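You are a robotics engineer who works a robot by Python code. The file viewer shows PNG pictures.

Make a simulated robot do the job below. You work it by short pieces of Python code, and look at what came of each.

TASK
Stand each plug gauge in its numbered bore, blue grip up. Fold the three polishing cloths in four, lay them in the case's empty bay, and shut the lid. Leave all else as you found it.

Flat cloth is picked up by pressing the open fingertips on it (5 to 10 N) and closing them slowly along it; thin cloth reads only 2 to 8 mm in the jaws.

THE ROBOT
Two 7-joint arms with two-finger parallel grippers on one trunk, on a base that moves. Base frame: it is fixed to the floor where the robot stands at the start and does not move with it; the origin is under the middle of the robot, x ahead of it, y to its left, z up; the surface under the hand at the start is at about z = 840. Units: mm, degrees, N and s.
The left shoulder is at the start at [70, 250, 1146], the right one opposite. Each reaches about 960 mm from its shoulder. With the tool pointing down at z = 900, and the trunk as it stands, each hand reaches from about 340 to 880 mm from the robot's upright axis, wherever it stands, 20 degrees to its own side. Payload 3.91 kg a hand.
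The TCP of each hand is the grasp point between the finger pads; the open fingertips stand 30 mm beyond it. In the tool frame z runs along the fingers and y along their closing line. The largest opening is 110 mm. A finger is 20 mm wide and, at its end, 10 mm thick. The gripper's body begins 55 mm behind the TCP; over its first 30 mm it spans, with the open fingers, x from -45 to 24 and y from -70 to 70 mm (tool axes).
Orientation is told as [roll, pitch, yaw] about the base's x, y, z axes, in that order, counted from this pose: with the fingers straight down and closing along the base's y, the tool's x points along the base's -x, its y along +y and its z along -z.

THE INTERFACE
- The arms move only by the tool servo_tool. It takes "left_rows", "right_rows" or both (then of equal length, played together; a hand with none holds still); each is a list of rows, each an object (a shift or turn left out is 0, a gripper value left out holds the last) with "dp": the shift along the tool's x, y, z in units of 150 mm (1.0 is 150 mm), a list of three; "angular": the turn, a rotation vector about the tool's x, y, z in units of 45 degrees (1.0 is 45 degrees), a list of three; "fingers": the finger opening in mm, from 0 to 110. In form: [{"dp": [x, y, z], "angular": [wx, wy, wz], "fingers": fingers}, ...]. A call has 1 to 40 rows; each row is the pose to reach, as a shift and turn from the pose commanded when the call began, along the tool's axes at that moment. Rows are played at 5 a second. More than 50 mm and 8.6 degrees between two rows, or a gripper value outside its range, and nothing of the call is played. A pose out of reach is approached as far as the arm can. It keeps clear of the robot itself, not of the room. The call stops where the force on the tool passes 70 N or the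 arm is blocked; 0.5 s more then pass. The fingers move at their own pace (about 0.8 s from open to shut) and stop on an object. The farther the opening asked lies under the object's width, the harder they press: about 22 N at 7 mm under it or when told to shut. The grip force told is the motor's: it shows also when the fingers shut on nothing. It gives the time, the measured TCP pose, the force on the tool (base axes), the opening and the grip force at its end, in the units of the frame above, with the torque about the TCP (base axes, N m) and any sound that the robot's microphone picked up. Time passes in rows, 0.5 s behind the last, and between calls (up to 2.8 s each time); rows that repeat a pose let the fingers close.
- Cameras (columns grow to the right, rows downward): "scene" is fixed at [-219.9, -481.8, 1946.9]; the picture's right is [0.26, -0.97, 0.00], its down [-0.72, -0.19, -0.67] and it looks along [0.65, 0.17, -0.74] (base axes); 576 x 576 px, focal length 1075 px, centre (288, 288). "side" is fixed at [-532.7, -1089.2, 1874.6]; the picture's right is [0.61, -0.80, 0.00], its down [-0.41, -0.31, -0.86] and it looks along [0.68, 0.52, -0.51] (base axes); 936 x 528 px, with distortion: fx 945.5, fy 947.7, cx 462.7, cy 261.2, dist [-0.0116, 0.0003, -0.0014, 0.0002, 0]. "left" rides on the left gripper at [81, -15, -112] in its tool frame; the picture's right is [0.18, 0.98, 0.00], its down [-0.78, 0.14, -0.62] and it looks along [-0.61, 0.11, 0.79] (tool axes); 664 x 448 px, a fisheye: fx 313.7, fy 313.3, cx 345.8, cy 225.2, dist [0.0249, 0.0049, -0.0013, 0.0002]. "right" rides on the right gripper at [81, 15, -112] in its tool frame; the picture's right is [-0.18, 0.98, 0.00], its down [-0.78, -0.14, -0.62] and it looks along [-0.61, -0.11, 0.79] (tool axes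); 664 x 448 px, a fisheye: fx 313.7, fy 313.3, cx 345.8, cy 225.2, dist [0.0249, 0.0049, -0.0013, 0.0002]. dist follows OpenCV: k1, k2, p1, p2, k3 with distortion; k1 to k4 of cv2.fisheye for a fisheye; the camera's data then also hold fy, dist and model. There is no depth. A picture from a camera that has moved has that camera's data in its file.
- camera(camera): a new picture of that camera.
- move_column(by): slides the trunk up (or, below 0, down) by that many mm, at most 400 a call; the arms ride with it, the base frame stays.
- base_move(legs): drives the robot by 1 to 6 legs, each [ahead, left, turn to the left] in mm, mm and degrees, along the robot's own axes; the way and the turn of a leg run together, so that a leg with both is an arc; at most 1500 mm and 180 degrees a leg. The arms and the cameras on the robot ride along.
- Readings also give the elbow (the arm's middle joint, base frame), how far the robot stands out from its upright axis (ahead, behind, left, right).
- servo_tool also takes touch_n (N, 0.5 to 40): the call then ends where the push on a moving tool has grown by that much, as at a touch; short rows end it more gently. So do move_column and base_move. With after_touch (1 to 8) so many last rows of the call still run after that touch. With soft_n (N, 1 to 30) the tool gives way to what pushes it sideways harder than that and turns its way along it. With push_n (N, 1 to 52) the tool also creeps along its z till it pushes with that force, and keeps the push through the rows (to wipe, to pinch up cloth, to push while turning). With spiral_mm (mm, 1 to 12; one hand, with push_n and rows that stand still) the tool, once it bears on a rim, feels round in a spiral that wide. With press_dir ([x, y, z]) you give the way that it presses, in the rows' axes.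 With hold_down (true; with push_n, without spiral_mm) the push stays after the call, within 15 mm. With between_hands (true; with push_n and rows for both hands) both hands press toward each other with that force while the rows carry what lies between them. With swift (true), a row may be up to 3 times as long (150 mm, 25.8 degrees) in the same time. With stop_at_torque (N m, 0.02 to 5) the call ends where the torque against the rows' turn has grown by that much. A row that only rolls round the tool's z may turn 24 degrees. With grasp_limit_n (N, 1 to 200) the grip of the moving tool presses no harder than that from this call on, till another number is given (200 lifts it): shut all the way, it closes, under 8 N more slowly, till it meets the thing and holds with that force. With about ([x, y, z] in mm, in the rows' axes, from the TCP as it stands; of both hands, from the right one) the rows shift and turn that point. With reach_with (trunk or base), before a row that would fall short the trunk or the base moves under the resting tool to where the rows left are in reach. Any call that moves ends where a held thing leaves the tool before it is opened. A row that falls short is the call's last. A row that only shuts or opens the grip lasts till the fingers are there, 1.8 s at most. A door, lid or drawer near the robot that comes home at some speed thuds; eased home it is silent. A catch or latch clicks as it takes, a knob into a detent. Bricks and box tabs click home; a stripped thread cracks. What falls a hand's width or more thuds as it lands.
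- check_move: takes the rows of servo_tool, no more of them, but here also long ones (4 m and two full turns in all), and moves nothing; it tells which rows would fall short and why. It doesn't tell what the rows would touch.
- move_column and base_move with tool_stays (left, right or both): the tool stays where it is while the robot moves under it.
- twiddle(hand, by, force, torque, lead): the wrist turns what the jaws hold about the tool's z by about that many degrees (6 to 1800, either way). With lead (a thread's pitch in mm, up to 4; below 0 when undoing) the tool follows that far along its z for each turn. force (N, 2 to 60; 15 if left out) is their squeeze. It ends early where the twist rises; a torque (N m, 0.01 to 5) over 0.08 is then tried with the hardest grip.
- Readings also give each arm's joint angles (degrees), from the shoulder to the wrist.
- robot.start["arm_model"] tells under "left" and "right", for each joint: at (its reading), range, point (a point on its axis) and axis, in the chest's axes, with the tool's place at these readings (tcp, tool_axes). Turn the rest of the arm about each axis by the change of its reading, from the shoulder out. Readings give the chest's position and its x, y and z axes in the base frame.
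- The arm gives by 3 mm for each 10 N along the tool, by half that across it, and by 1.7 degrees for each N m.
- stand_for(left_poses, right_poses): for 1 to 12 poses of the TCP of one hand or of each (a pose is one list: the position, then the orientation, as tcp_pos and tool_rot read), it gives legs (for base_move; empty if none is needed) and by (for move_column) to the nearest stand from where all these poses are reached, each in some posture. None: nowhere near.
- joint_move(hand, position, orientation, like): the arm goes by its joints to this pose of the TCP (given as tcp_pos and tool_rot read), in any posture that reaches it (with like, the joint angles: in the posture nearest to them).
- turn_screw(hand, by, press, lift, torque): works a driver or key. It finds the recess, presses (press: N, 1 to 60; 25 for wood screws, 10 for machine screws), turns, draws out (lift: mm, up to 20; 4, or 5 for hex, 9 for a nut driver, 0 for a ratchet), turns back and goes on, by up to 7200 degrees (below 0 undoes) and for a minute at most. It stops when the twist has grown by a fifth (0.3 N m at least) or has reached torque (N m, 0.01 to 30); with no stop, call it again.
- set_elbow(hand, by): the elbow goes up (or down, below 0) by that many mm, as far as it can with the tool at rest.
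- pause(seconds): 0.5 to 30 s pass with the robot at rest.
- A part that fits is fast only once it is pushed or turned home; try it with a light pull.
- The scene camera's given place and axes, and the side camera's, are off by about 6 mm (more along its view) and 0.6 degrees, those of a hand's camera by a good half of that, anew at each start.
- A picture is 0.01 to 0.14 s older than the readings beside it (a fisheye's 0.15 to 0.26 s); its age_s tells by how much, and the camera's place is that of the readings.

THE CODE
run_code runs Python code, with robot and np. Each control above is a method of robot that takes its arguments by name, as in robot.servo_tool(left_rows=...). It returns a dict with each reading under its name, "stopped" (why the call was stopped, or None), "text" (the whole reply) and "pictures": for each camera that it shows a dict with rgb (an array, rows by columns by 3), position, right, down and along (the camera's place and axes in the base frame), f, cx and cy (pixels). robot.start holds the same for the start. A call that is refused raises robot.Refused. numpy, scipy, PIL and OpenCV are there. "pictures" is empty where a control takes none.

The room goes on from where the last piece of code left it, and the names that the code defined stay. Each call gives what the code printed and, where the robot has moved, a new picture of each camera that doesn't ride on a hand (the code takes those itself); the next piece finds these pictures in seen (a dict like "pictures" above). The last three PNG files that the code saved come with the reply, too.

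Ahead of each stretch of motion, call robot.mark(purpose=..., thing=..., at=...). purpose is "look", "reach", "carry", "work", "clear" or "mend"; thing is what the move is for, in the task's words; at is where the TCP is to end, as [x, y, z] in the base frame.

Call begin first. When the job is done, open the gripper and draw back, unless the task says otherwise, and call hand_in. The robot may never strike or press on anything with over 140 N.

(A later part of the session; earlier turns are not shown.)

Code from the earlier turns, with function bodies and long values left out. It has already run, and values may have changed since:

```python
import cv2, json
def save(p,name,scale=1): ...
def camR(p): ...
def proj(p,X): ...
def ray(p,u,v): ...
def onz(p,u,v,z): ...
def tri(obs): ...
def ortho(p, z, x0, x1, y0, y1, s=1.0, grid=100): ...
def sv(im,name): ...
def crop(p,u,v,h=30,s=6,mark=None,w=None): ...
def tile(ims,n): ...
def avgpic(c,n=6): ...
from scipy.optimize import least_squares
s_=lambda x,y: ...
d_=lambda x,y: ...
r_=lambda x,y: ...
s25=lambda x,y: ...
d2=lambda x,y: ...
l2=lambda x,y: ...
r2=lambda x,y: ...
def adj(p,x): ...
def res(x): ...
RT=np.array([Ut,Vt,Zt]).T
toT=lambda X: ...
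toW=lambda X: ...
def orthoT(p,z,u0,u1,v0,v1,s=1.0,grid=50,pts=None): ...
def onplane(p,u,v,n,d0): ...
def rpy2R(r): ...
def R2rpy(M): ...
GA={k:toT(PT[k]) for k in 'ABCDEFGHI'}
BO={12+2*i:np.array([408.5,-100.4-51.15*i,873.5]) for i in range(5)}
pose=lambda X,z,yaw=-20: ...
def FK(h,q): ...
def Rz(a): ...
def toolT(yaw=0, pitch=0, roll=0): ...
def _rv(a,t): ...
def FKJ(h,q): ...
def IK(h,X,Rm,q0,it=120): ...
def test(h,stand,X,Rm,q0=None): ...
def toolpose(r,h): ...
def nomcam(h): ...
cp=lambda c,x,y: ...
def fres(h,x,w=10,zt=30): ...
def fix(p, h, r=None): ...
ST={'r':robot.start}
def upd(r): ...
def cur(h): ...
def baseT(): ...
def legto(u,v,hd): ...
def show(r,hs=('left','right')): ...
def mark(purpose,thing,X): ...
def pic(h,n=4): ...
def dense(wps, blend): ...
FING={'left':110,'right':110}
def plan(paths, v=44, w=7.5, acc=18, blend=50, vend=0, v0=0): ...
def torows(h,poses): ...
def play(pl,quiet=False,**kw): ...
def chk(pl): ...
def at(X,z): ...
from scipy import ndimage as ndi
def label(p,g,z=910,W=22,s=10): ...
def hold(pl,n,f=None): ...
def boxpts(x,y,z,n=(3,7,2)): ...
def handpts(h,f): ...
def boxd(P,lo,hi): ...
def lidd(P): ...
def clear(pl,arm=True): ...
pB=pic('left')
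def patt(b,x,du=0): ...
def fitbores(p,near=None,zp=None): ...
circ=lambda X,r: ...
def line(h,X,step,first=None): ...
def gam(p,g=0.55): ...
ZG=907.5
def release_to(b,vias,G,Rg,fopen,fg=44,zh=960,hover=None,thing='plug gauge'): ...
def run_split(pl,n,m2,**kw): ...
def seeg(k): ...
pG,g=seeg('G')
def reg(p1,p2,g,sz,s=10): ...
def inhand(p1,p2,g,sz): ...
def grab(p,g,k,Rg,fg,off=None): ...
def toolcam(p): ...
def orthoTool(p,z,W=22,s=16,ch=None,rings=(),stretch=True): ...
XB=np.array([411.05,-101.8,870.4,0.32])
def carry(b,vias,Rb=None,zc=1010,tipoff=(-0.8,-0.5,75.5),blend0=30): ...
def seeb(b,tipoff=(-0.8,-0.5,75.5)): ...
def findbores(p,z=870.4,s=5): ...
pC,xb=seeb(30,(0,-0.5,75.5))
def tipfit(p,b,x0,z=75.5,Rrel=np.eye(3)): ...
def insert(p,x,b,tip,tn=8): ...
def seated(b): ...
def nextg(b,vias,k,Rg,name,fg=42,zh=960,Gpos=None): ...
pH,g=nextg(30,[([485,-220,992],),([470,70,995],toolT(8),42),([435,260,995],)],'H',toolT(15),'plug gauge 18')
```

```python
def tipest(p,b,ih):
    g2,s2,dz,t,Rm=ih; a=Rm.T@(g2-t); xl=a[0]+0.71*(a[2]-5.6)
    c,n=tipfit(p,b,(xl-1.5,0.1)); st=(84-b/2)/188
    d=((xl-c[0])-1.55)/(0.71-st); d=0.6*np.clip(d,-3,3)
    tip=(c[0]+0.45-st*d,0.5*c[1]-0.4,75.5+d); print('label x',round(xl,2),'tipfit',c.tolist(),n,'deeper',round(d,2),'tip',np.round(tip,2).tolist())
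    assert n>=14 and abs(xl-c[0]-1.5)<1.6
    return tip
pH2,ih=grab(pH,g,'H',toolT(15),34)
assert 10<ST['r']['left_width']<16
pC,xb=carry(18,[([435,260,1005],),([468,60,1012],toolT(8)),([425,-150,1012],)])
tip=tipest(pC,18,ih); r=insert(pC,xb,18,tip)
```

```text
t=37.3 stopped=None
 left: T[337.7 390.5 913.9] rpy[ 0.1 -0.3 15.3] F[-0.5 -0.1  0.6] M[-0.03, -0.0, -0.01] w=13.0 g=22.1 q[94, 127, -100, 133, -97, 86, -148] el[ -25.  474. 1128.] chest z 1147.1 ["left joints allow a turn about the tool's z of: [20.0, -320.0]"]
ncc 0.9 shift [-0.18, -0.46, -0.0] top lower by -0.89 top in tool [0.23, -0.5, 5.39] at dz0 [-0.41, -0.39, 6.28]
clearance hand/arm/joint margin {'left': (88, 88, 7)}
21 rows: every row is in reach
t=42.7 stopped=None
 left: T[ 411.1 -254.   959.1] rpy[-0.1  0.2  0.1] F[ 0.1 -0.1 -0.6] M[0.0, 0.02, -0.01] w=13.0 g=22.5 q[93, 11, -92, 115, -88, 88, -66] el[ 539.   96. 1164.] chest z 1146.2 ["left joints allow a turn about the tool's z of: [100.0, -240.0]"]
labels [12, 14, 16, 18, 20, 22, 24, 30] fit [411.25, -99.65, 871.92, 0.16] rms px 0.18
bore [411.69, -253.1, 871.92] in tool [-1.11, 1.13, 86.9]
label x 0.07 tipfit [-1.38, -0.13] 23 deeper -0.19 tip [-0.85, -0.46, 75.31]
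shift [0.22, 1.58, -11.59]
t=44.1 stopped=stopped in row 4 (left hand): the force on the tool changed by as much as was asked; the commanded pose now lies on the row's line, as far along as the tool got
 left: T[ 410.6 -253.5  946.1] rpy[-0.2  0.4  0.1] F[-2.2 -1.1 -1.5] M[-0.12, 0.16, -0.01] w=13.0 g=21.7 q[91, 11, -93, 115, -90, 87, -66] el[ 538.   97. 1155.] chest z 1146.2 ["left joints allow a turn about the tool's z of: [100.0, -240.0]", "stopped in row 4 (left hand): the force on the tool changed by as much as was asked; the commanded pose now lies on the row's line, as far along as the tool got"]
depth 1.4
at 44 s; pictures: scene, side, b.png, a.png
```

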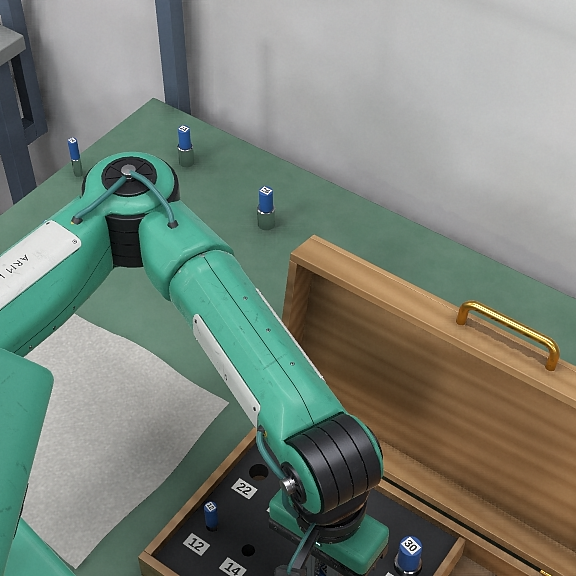

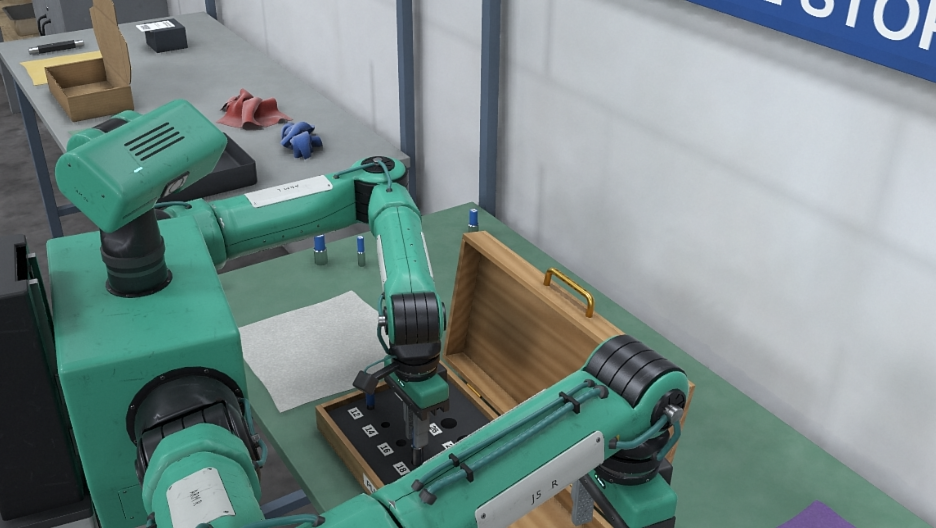

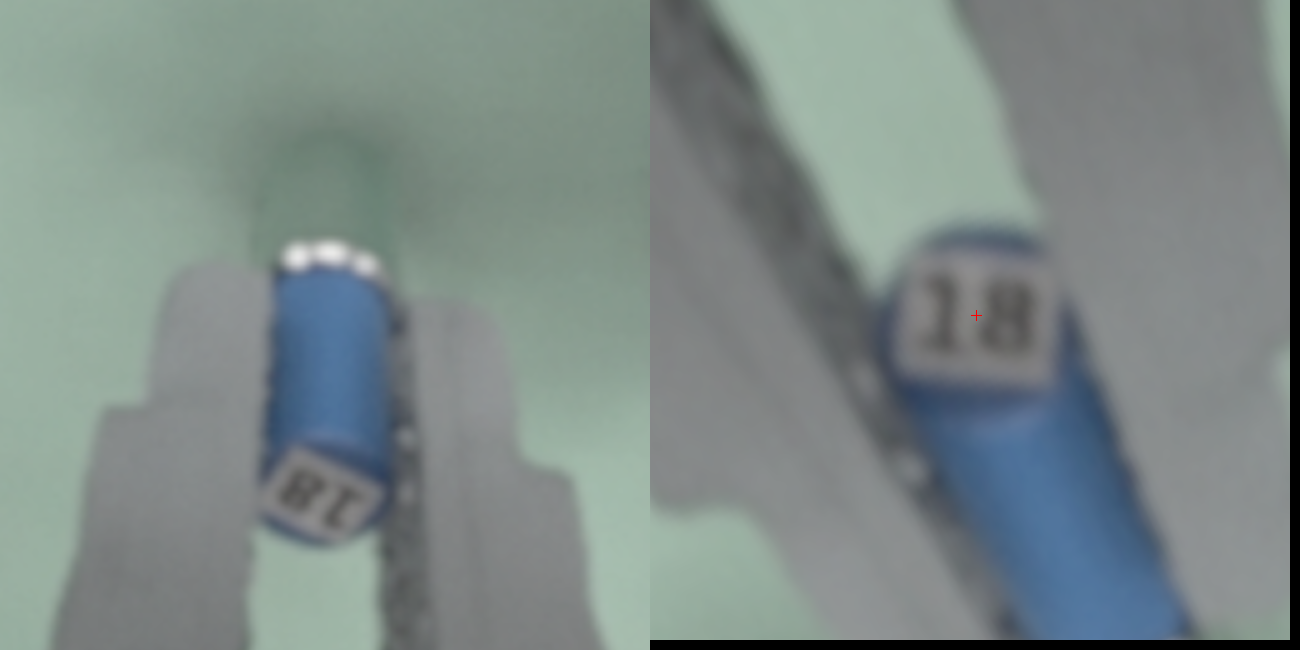

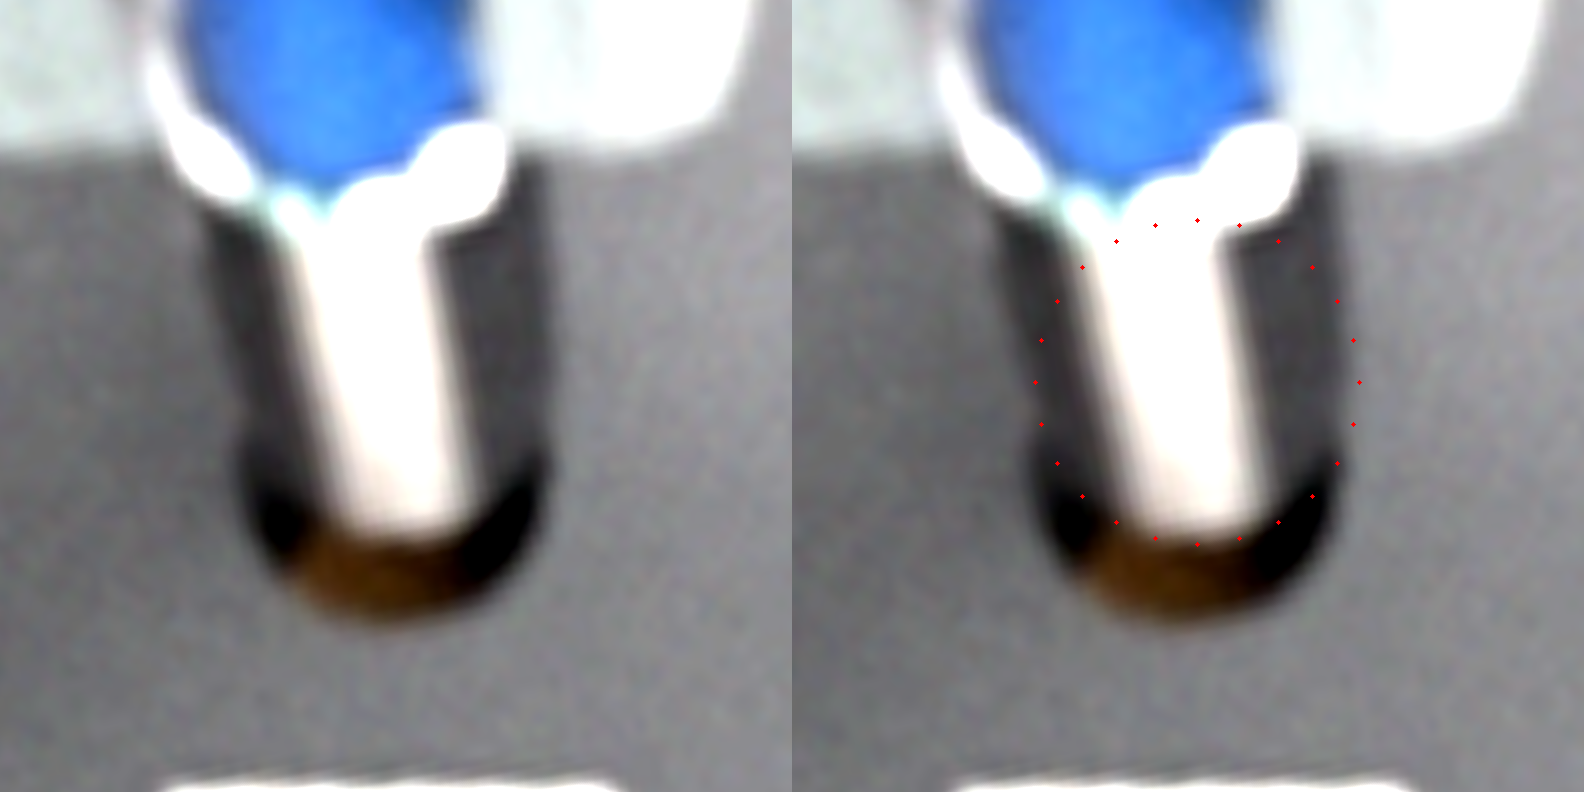

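```python
t,Rm=cur('left'); T_=t+[-0.7,-0.8,0]
r=play(line('left',at(T_,t[2]-29),5,first=at(T_,t[2]-0.5)),touch_n=8); seated(18)
```

```text
t=46.3 stopped=stopped in row 7 (left hand): the force on the tool changed by as much as was asked; the commanded pose now lies on the row's line, as far along as the tool got
 left: T[ 410.  -254.1  922.3] rpy[-0.   0.1  0.1] F[-0.4 -0.  -0.1] M[-0.01, -0.0, 0.0] w=13.0 g=21.8 q[90, 11, -95, 115, -92, 86, -66] el[ 538.   94. 1142.] chest z 1146.1 ["left joints allow a turn about the tool's z of: [100.0, -240.0]", "stopped in row 7 (left hand): the force on the tool changed by as much as was asked; the commanded pose now lies on the row's line, as far along as the tool got"]
labels [12, 14, 16, 18, 20, 22, 24, 30] fit [410.77, -100.7, 870.76, 0.16] rms px 0.2
seated: bore in tool [-1.45, -0.12, 51.28]
at 46 s; pictures: scene, side
```

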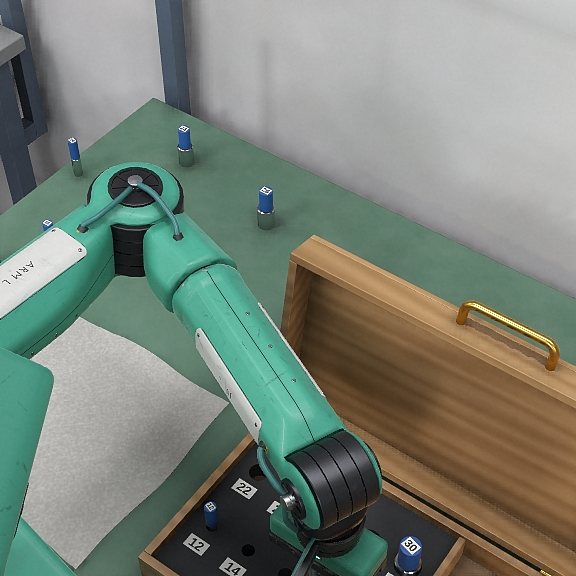

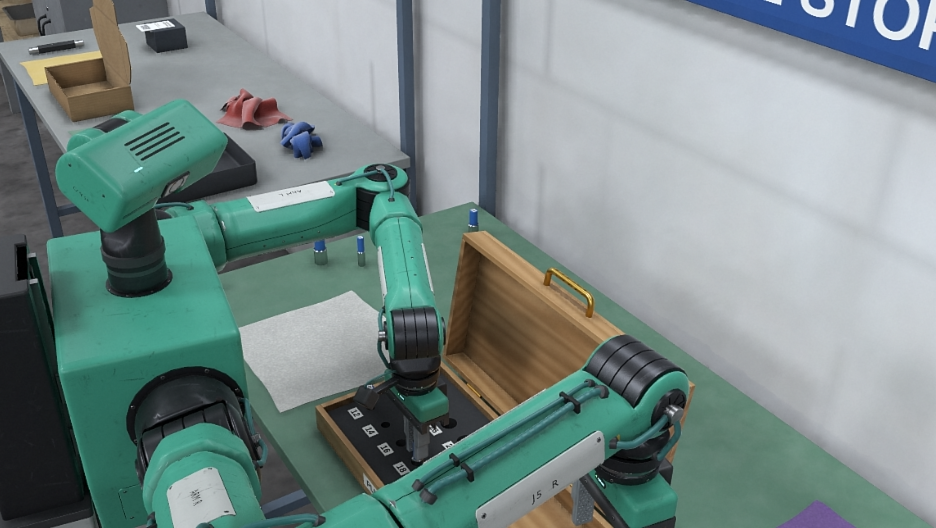

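```python
def tipest(p,b,ih):
    g2,s2,dz,t,Rm=ih; a=Rm.T@(g2-t); xl=a[0]+0.71*(a[2]-5.6)
    c,n=tipfit(p,b,(xl-1.5,0.1)); st=(84-b/2)/188
    d=((xl-c[0])-1.55)/(0.71-st); d=0.6*np.clip(d,-3,3)
    tip=(c[0]+0.1-st*d,0.5*c[1]-0.1,75.5+d); print('label x',round(xl,2),'tipfit',c.tolist(),n,'deeper',round(d,2),'tip',np.round(tip,2).tolist())
    assert n>=14 and abs(xl-c[0]-1.5)<1.6
    return tip
GA['I']=label(pH,GA['I']+[0,2,0],ZG)[0]; print(GA['I'])
pI,g=nextg(18,[([420,-190,992],),([468,60,995],toolT(10),42),([435,280,995],toolT(20))],'I',toolT(25),'plug gauge 22')
```

```text
[311.8 444.  907.5]
clearance hand/arm/joint margin {'left': (86, 68, 7)}
21 rows: every row is in reach
t=52.2 stopped=None
 left: T[313.5 442.3 959.7] rpy[ 0.1  0.  24.8] F[0.2 0.2 0.1] M[-0.03, 0.02, -0.01] w=40.9 g=0.2 q[92, 132, -90, 128, -90, 92, -150] el[ -57.  458. 1139.] chest z 1146.5 ["left joints allow a turn about the tool's z of: [20.0, -320.0]"]
gauge I [311.6 445.1 907.5] [ 9.7 12.1]
at 52 s; pictures: scene, side, a.png
```

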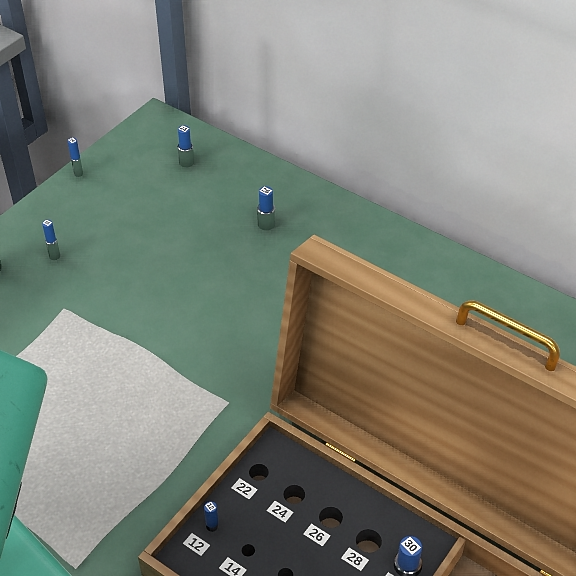

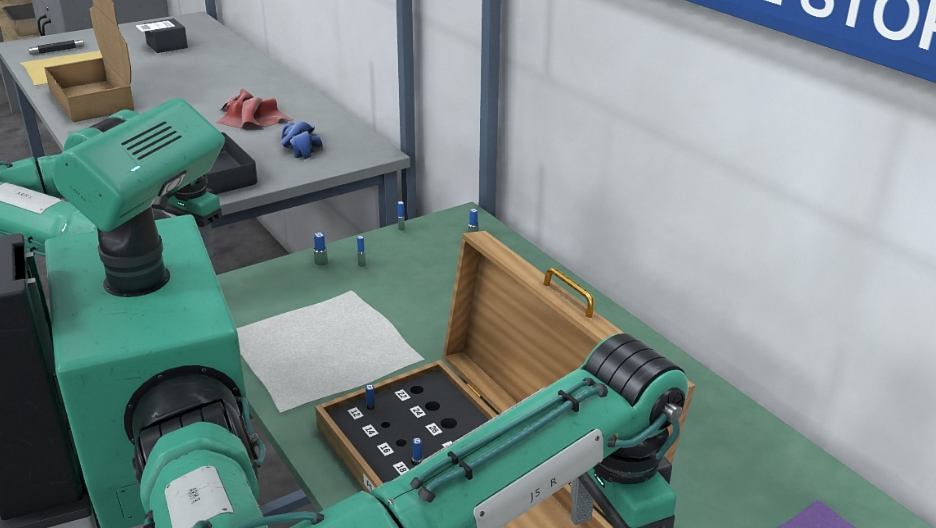

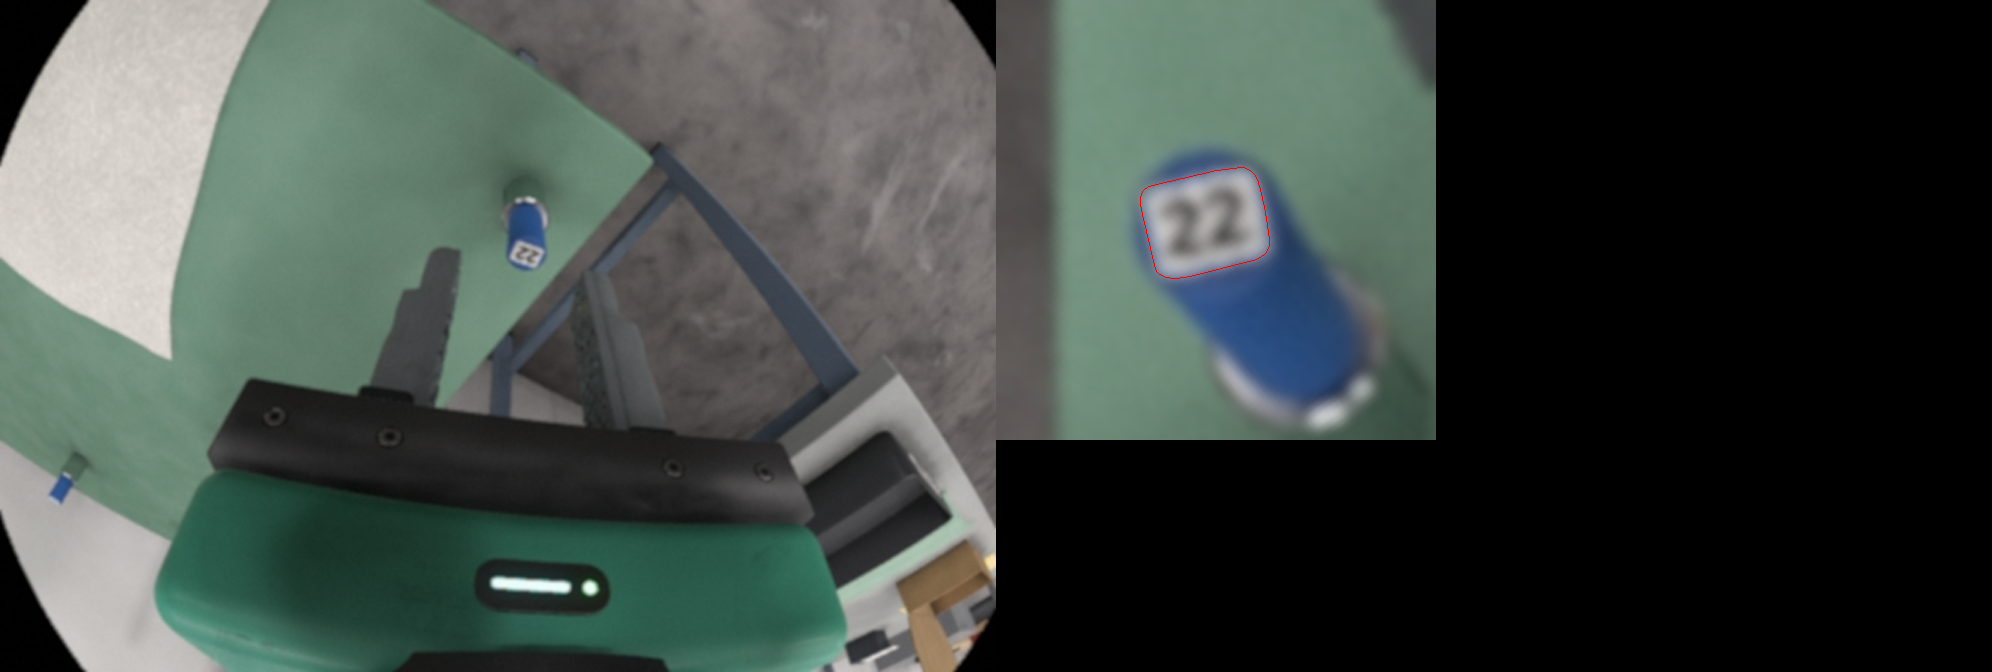

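```python
pI2,ih=grab(pI,g,'I',toolT(25),36)
assert 11<ST['r']['left_width']<20
pC,xb=carry(22,[([435,270,1005],toolT(15)),([485,60,1010],toolT(5))])
tip=tipest(pC,22,ih); r=insert(pC,xb,22,tip,13); seated(22)
```

```text
t=54.3 stopped=None
 left: T[311.4 445.3 913. ] rpy[-0.3  0.2 24.8] F[0.4 0.5 0.1] M[-0.03, 0.06, 0.0] w=15.1 g=21.8 q[92, 132, -98, 127, -95, 85, -150] el[ -59.  457. 1135.] chest z 1147.1 ["left joints allow a turn about the tool's z of: [20.0, -320.0]"]
ncc 0.92 shift [-0.31, -0.03, -0.0] top lower by -1.51 top in tool [0.68, -0.45, 3.79] at dz0 [-0.41, -0.26, 5.3]
clearance hand/arm/joint margin {'left': (46, 59, 9)}
19 rows: every row is in reach
t=59.2 stopped=None
 left: T[499.9 -99.6 953.7] rpy[ 0.4 -0.1  0.1] F[-0.1  0.2 -0.9] M[-0.02, -0.01, -0.01] w=15.1 g=22.3 q[88, 37, -88, 121, -92, 92, -86] el[ 505.  271. 1135.] chest z 1147.9 ["left joints allow a turn about the tool's z of: [80.0, -250.0]"]
labels [22, 24, 26, 28, 30] fit [410.24, -99.92, 869.55, 0.18] rms px 0.08
bore [497.93, -99.65, 869.55] in tool [1.57, -0.7, 84.03]
label x -0.62 tipfit [-2.58, -0.02] 29 deeper 0.77 tip [-2.78, -0.11, 76.27]
shift [-4.34, -0.53, -7.77]
t=61.7 stopped=stopped in row 8 (left hand): the force on the tool changed by as much as was asked; the commanded pose now lies on the row's line, as far along as the tool got
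 left: T[ 495.9 -100.5  921.7] rpy[ 0.2 -0.2  0.1] F[0.4 0.3 0.1] M[-0.06, -0.0, 0.0] w=15.1 g=22.0 q[84, 37, -90, 122, -96, 90, -85] el[ 504.  270. 1117.] chest z 1147.7 ["left joints allow a turn about the tool's z of: [80.0, -260.0]", "stopped in row 8 (left hand): the force on the tool changed by as much as was asked; the commanded pose now lies on the row's line, as far along as the tool got"]
depth 24.2
labels [22, 24, 26, 28, 30] fit [411.12, -101.15, 869.92, 0.22] rms px 0.1
seated: bore in tool [-2.98, -0.46, 51.35]
at 62 s; pictures: scene, side, b.png, a.png
```

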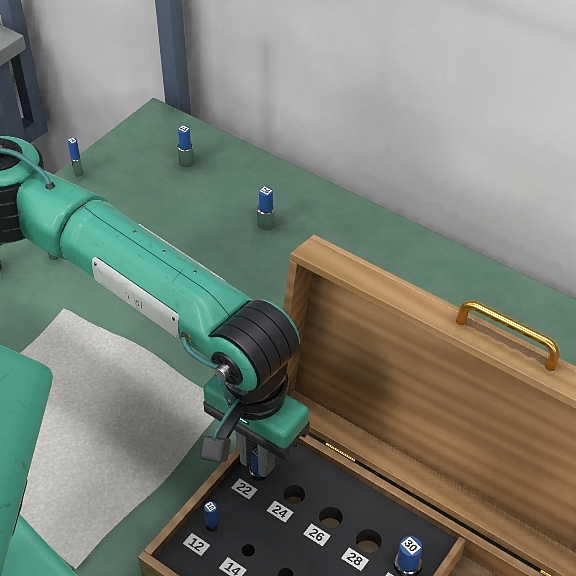

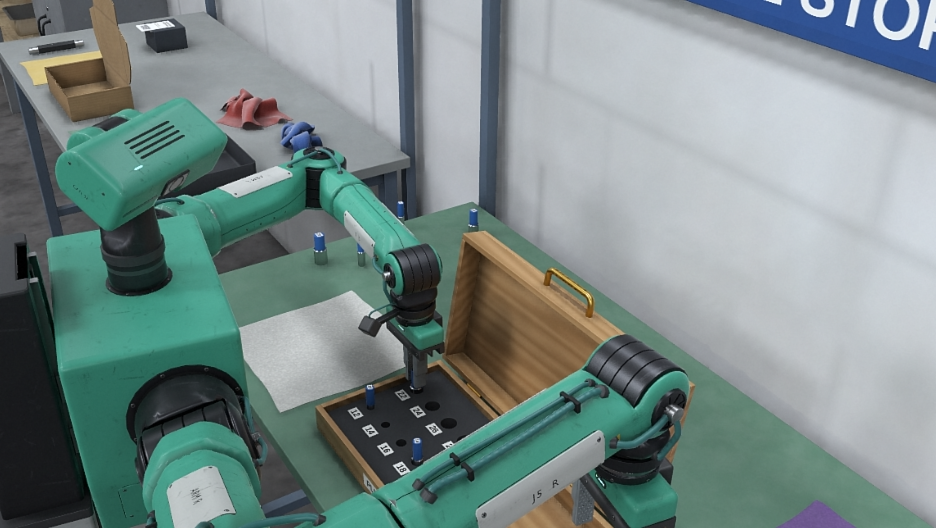

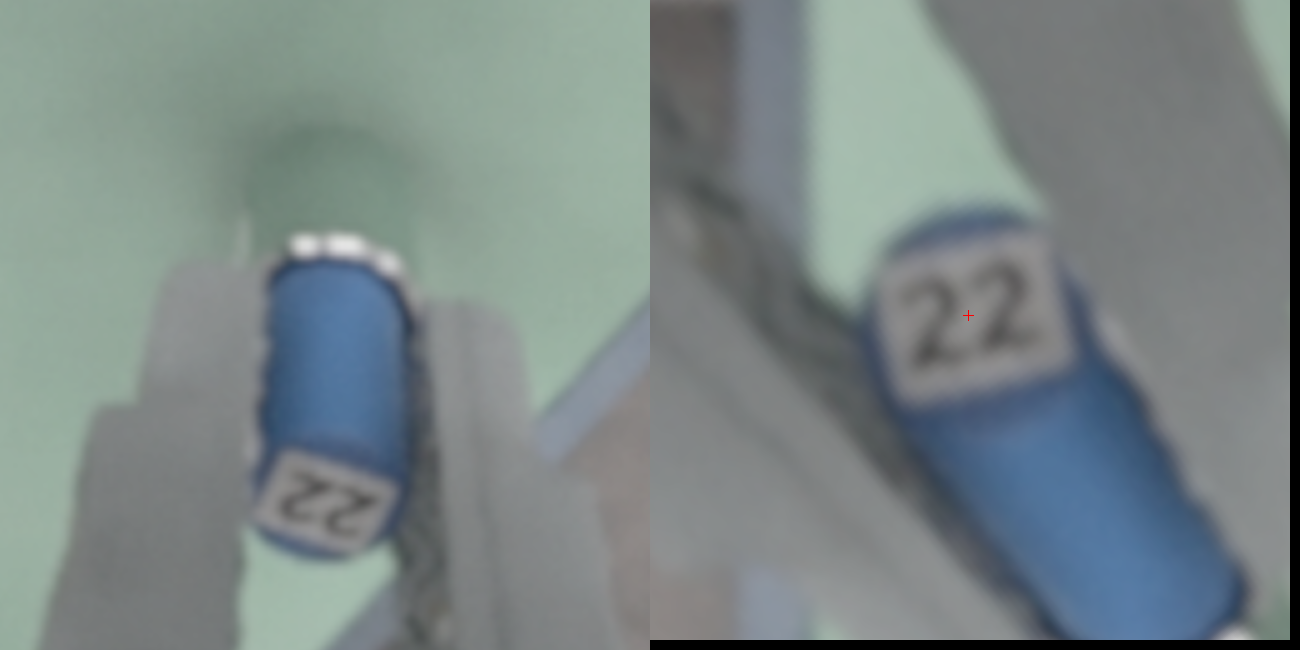

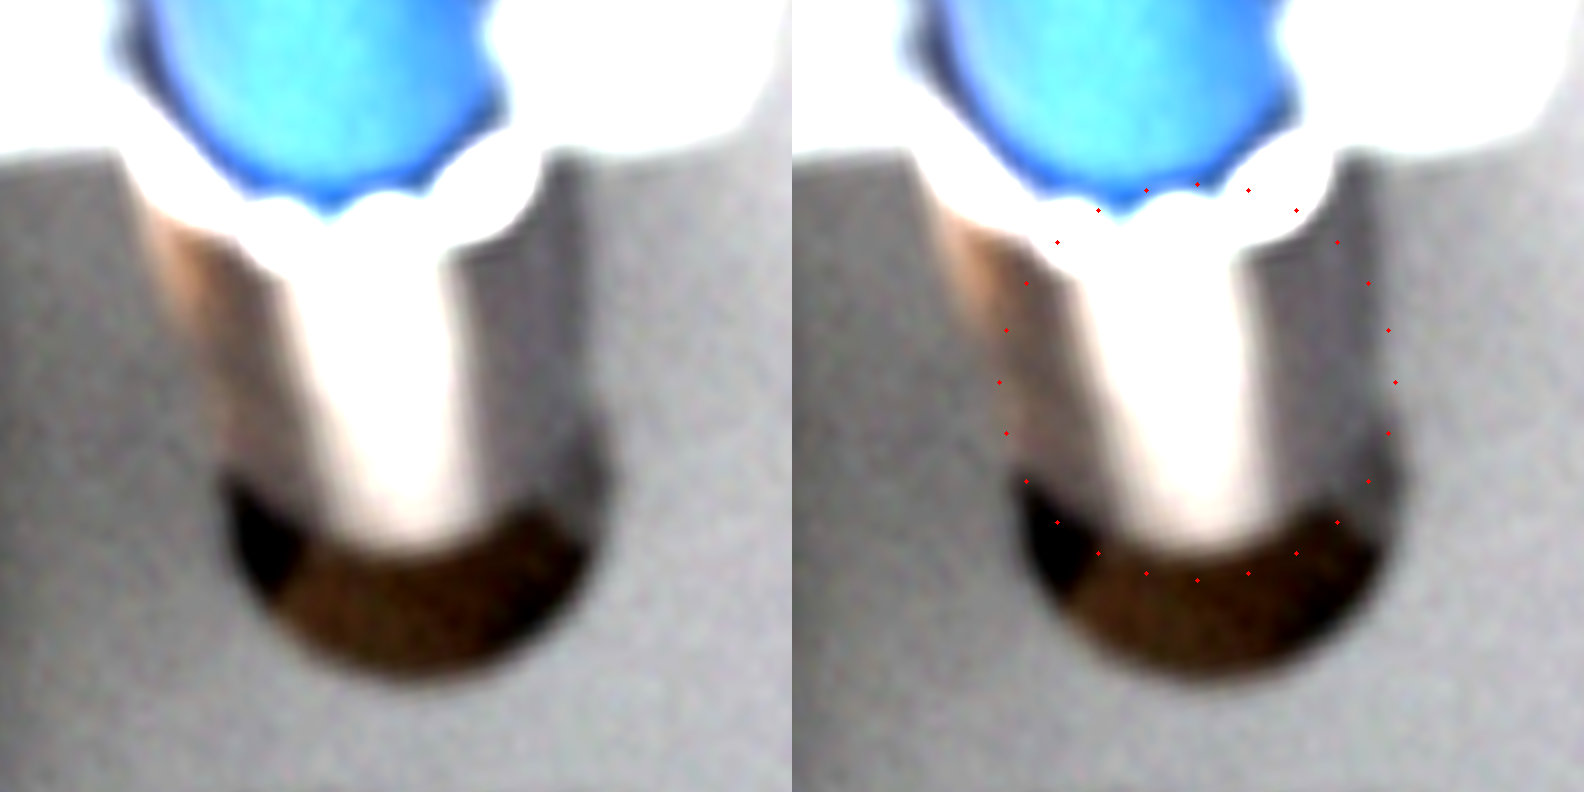

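```python
pF,g=nextg(22,[([495,-30,992],),([515,180,995],toolT(10),44)],'F',toolT(20),'plug gauge 28',fg=46)
```

```text
clearance hand/arm/joint margin {'left': (44, 57, 15)}
16 rows: every row is in reach
t=66.6 stopped=None
 left: T[562.  418.4 960.4] rpy[ 0.1  0.2 20.2] F[0.2 0.2 0.1] M[-0.03, 0.03, 0.0] w=44.3 g=0.0 q[80, 94, -81, 100, -89, 90, -143] el[ 200.  505. 1153.] chest z 1148.3 ["left joints allow a turn about the tool's z of: [20.0, -310.0]"]
gauge F [563.1 419.1 907.5] [15.9 12.7]
at 67 s; pictures: scene, side, a.png
```

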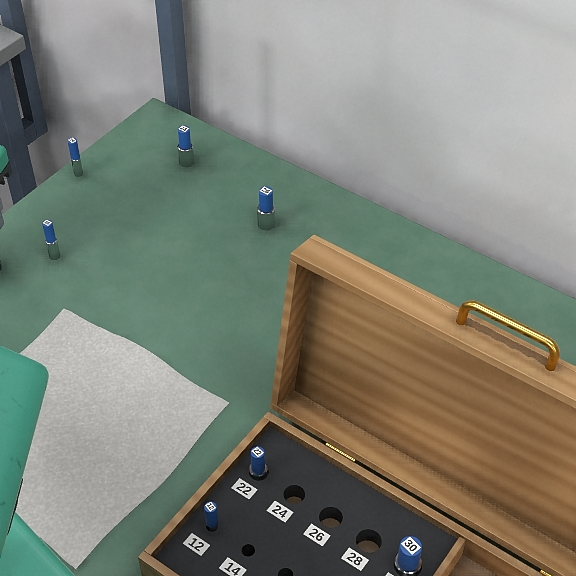

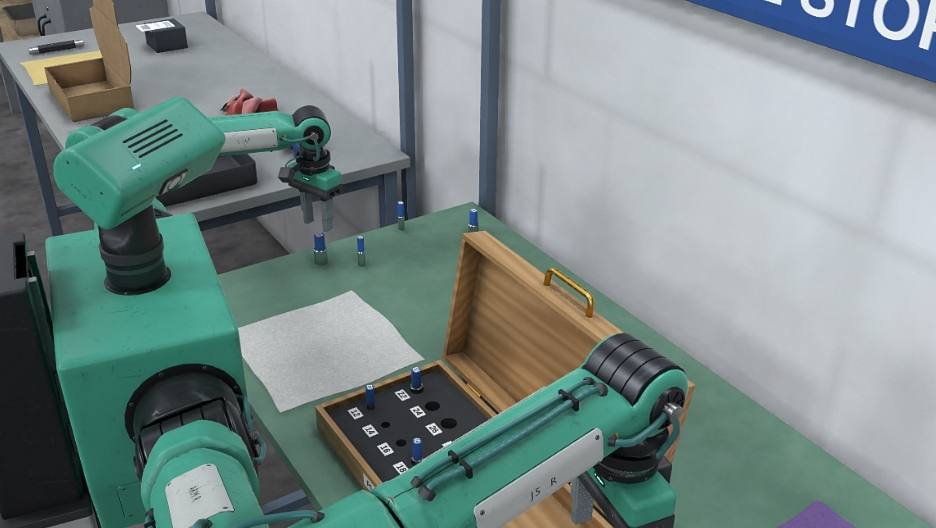

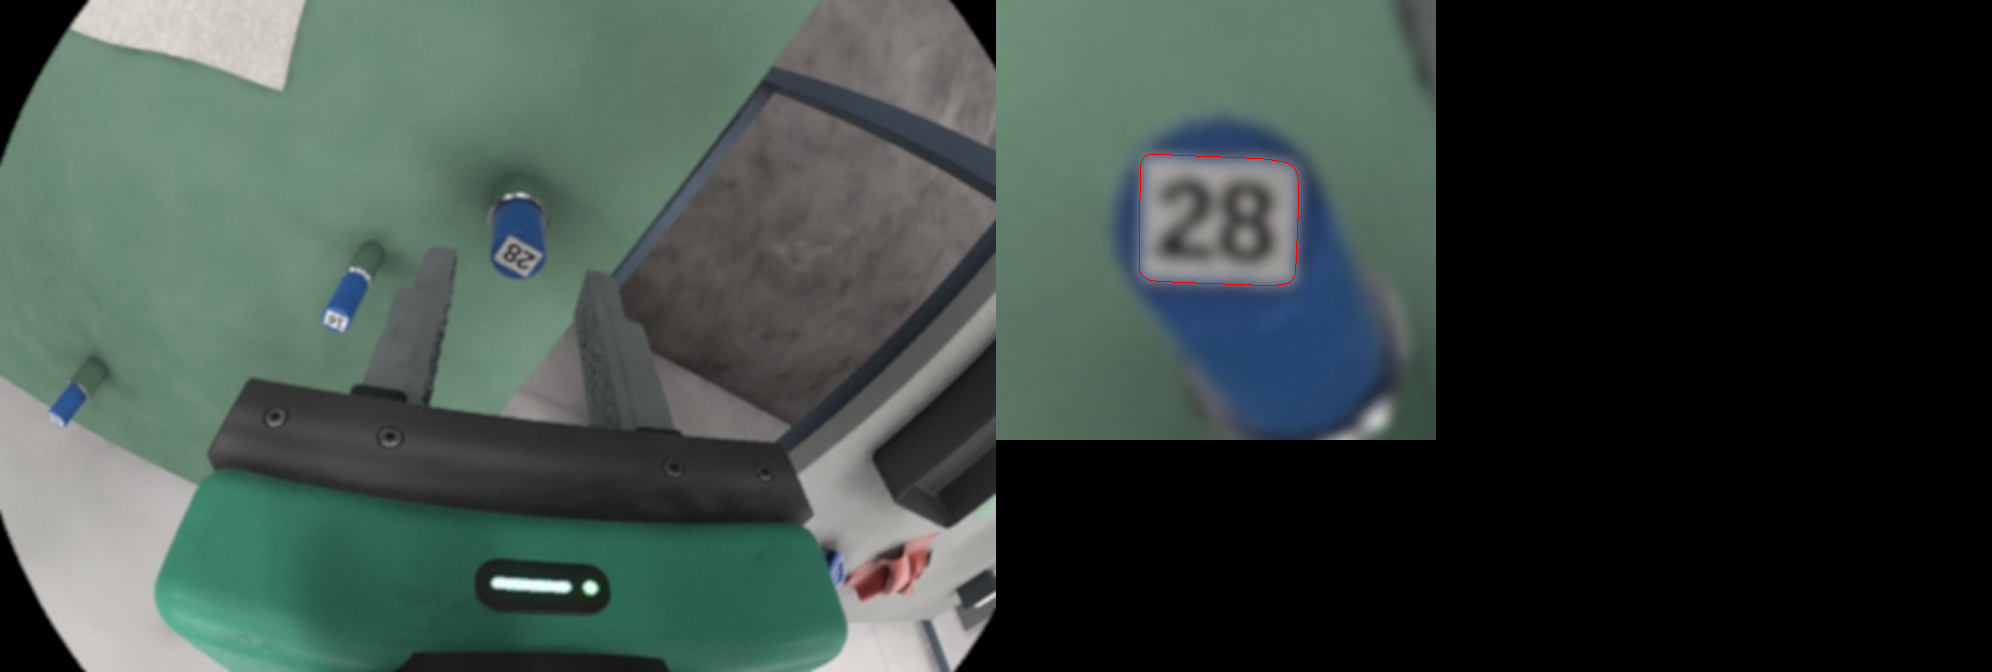

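```python
pF2,ih=grab(pF,g,'F',toolT(20),40)
assert 17<ST['r']['left_width']<25
pC,xb=carry(28,[([520,220,1008],toolT(12)),([490,-40,1012],toolT(3))],tipoff=(-1.5,-0.2,75.5))
tip=tipest(pC,28,ih); r=insert(pC,xb,28,tip,13); seated(28)
```

```text
t=68.3 stopped=None
 left: T[563.  419.4 913.6] rpy[-0.1  0.  20.2] F[0.7 0.1 0.7] M[0.05, 0.08, 0.0] w=21.2 g=22.0 q[76, 94, -84, 100, -90, 83, -144] el[ 203.  504. 1152.] chest z 1148.3 ["left joints allow a turn about the tool's z of: [20.0, -310.0]"]
ncc 0.97 shift [-0.63, -0.02, -0.0] top lower by -3.1 top in tool [1.65, -0.55, 2.83] at dz0 [-0.58, -0.16, 5.92]
clearance hand/arm/joint margin {'left': (46, 55, 15)}
21 rows: every row is in reach
t=73.7 stopped=None
 left: T[ 495.8 -253.7  954.5] rpy[ 0.2 -0.4 -0.2] F[ 0.2  0.1 -1.8] M[-0.02, 0.03, 0.0] w=21.2 g=22.3 q[85, 14, -85, 104, -95, 95, -80] el[ 537.  115. 1115.] chest z 1149.6 ["left joints allow a turn about the tool's z of: [90.0, -250.0]"]
labels [12, 14, 22, 24, 26, 28, 30] fit [410.73, -100.21, 872.31, 0.2] rms px 0.2
bore [498.97, -253.35, 872.31] in tool [-3.01, -0.05, 82.18]
label x -0.35 tipfit [-2.01, 0.15] 23 deeper 0.2 tip [-1.98, -0.03, 75.7]
shift [1.06, -0.0, -6.48]
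t=75.6 stopped=None
 left: T[ 496.8 -253.5  920.8] rpy[ 0.2 -0.1 -0.2] F[2.5 2.  5.4] M[0.1, -0.02, -0.01] w=21.2 g=22.4 q[82, 14, -87, 104, -98, 93, -81] el[ 536.  116. 1096.] chest z 1149.8 ["left joints allow a turn about the tool's z of: [90.0, -260.0]"]
depth 27.2
labels [12, 14, 22, 24, 26, 28, 30] fit [410.47, -100.98, 869.18, 0.2] rms px 0.25
seated: bore in tool [-2.07, -0.64, 51.39]
at 76 s; pictures: scene, side, b.png, a.png
```

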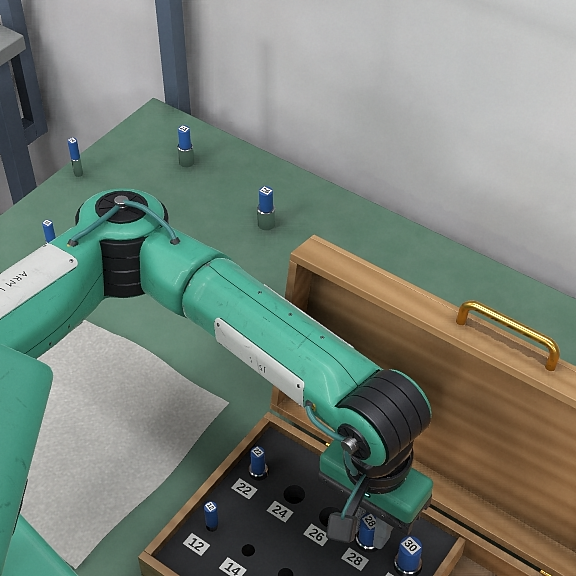

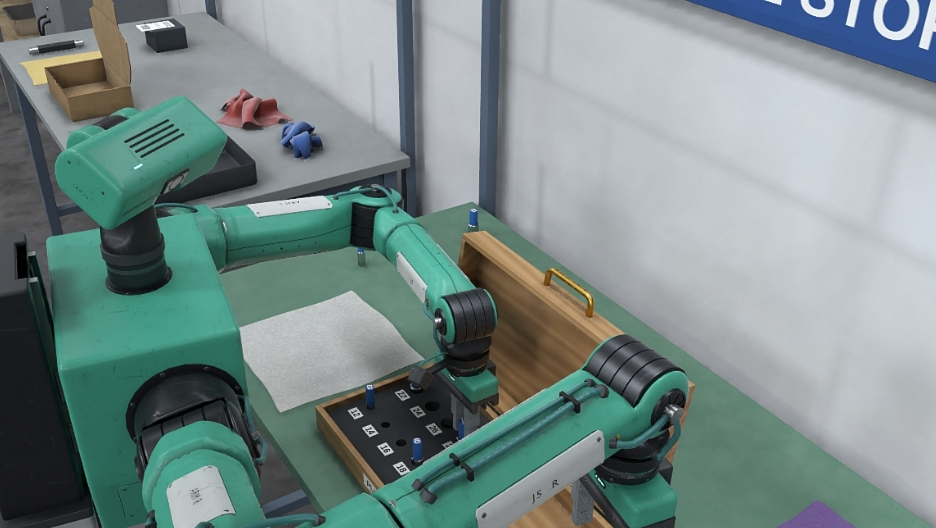

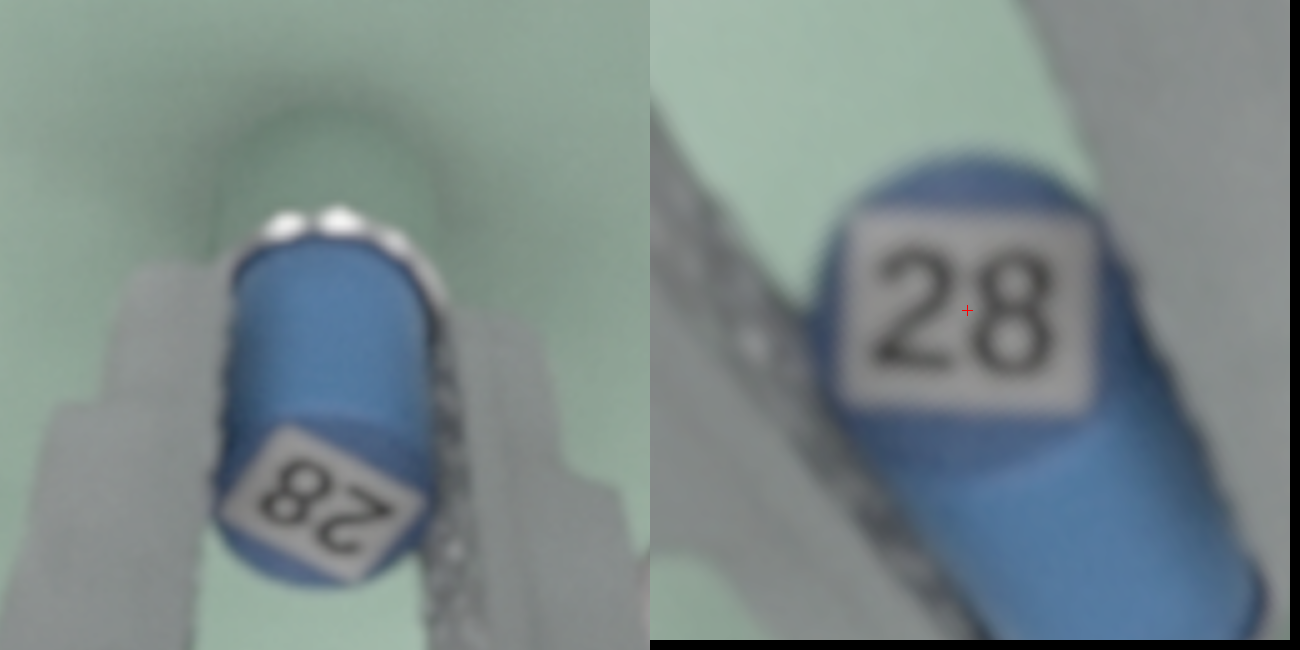

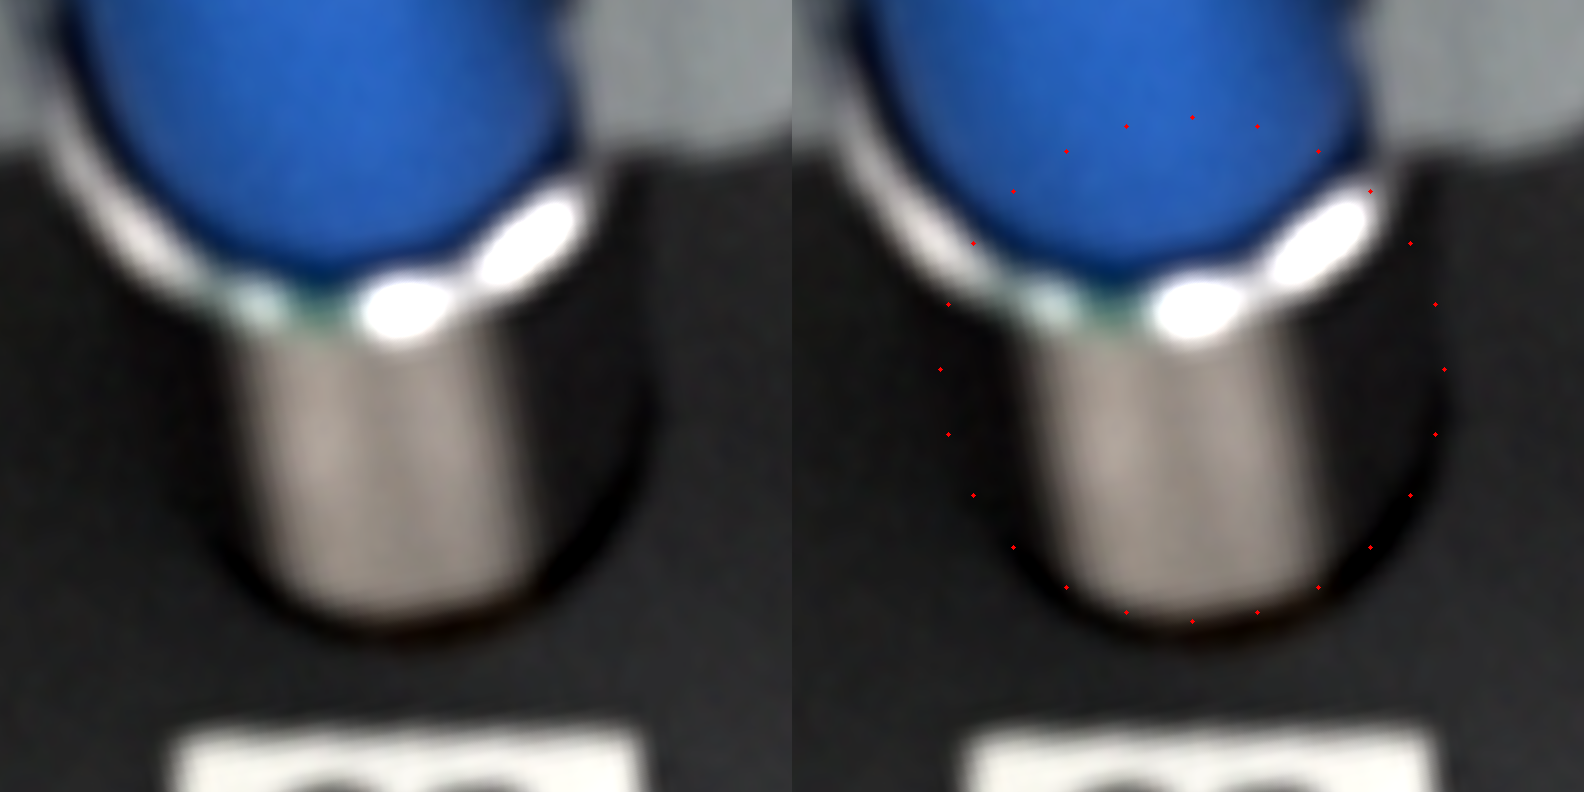

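```python
pE,g=nextg(28,[([492,-170,992],),([505,60,995],toolT(5),40)],'E',toolT(15),'plug gauge 16',fg=40)
```

```text
clearance hand/arm/joint margin {'left': (43, 34, 16)}
19 rows: every row is in reach
t=81.7 stopped=None
 left: T[631.2 363.6 956.6] rpy[ 0.1  0.1 14.9] F[0.2 0.5 0.3] M[-0.06, 0.03, 0.0] w=38.3 g=0.1 q[81, 82, -80, 94, -91, 91, -143] el[ 279.  483. 1141.] chest z 1149.0 ["left joints allow a turn about the tool's z of: [30.0, -310.0]"]
gauge E [631.1 363.8 907.5] [ 8.6 10.6]
at 82 s; pictures: scene, side, a.png
```

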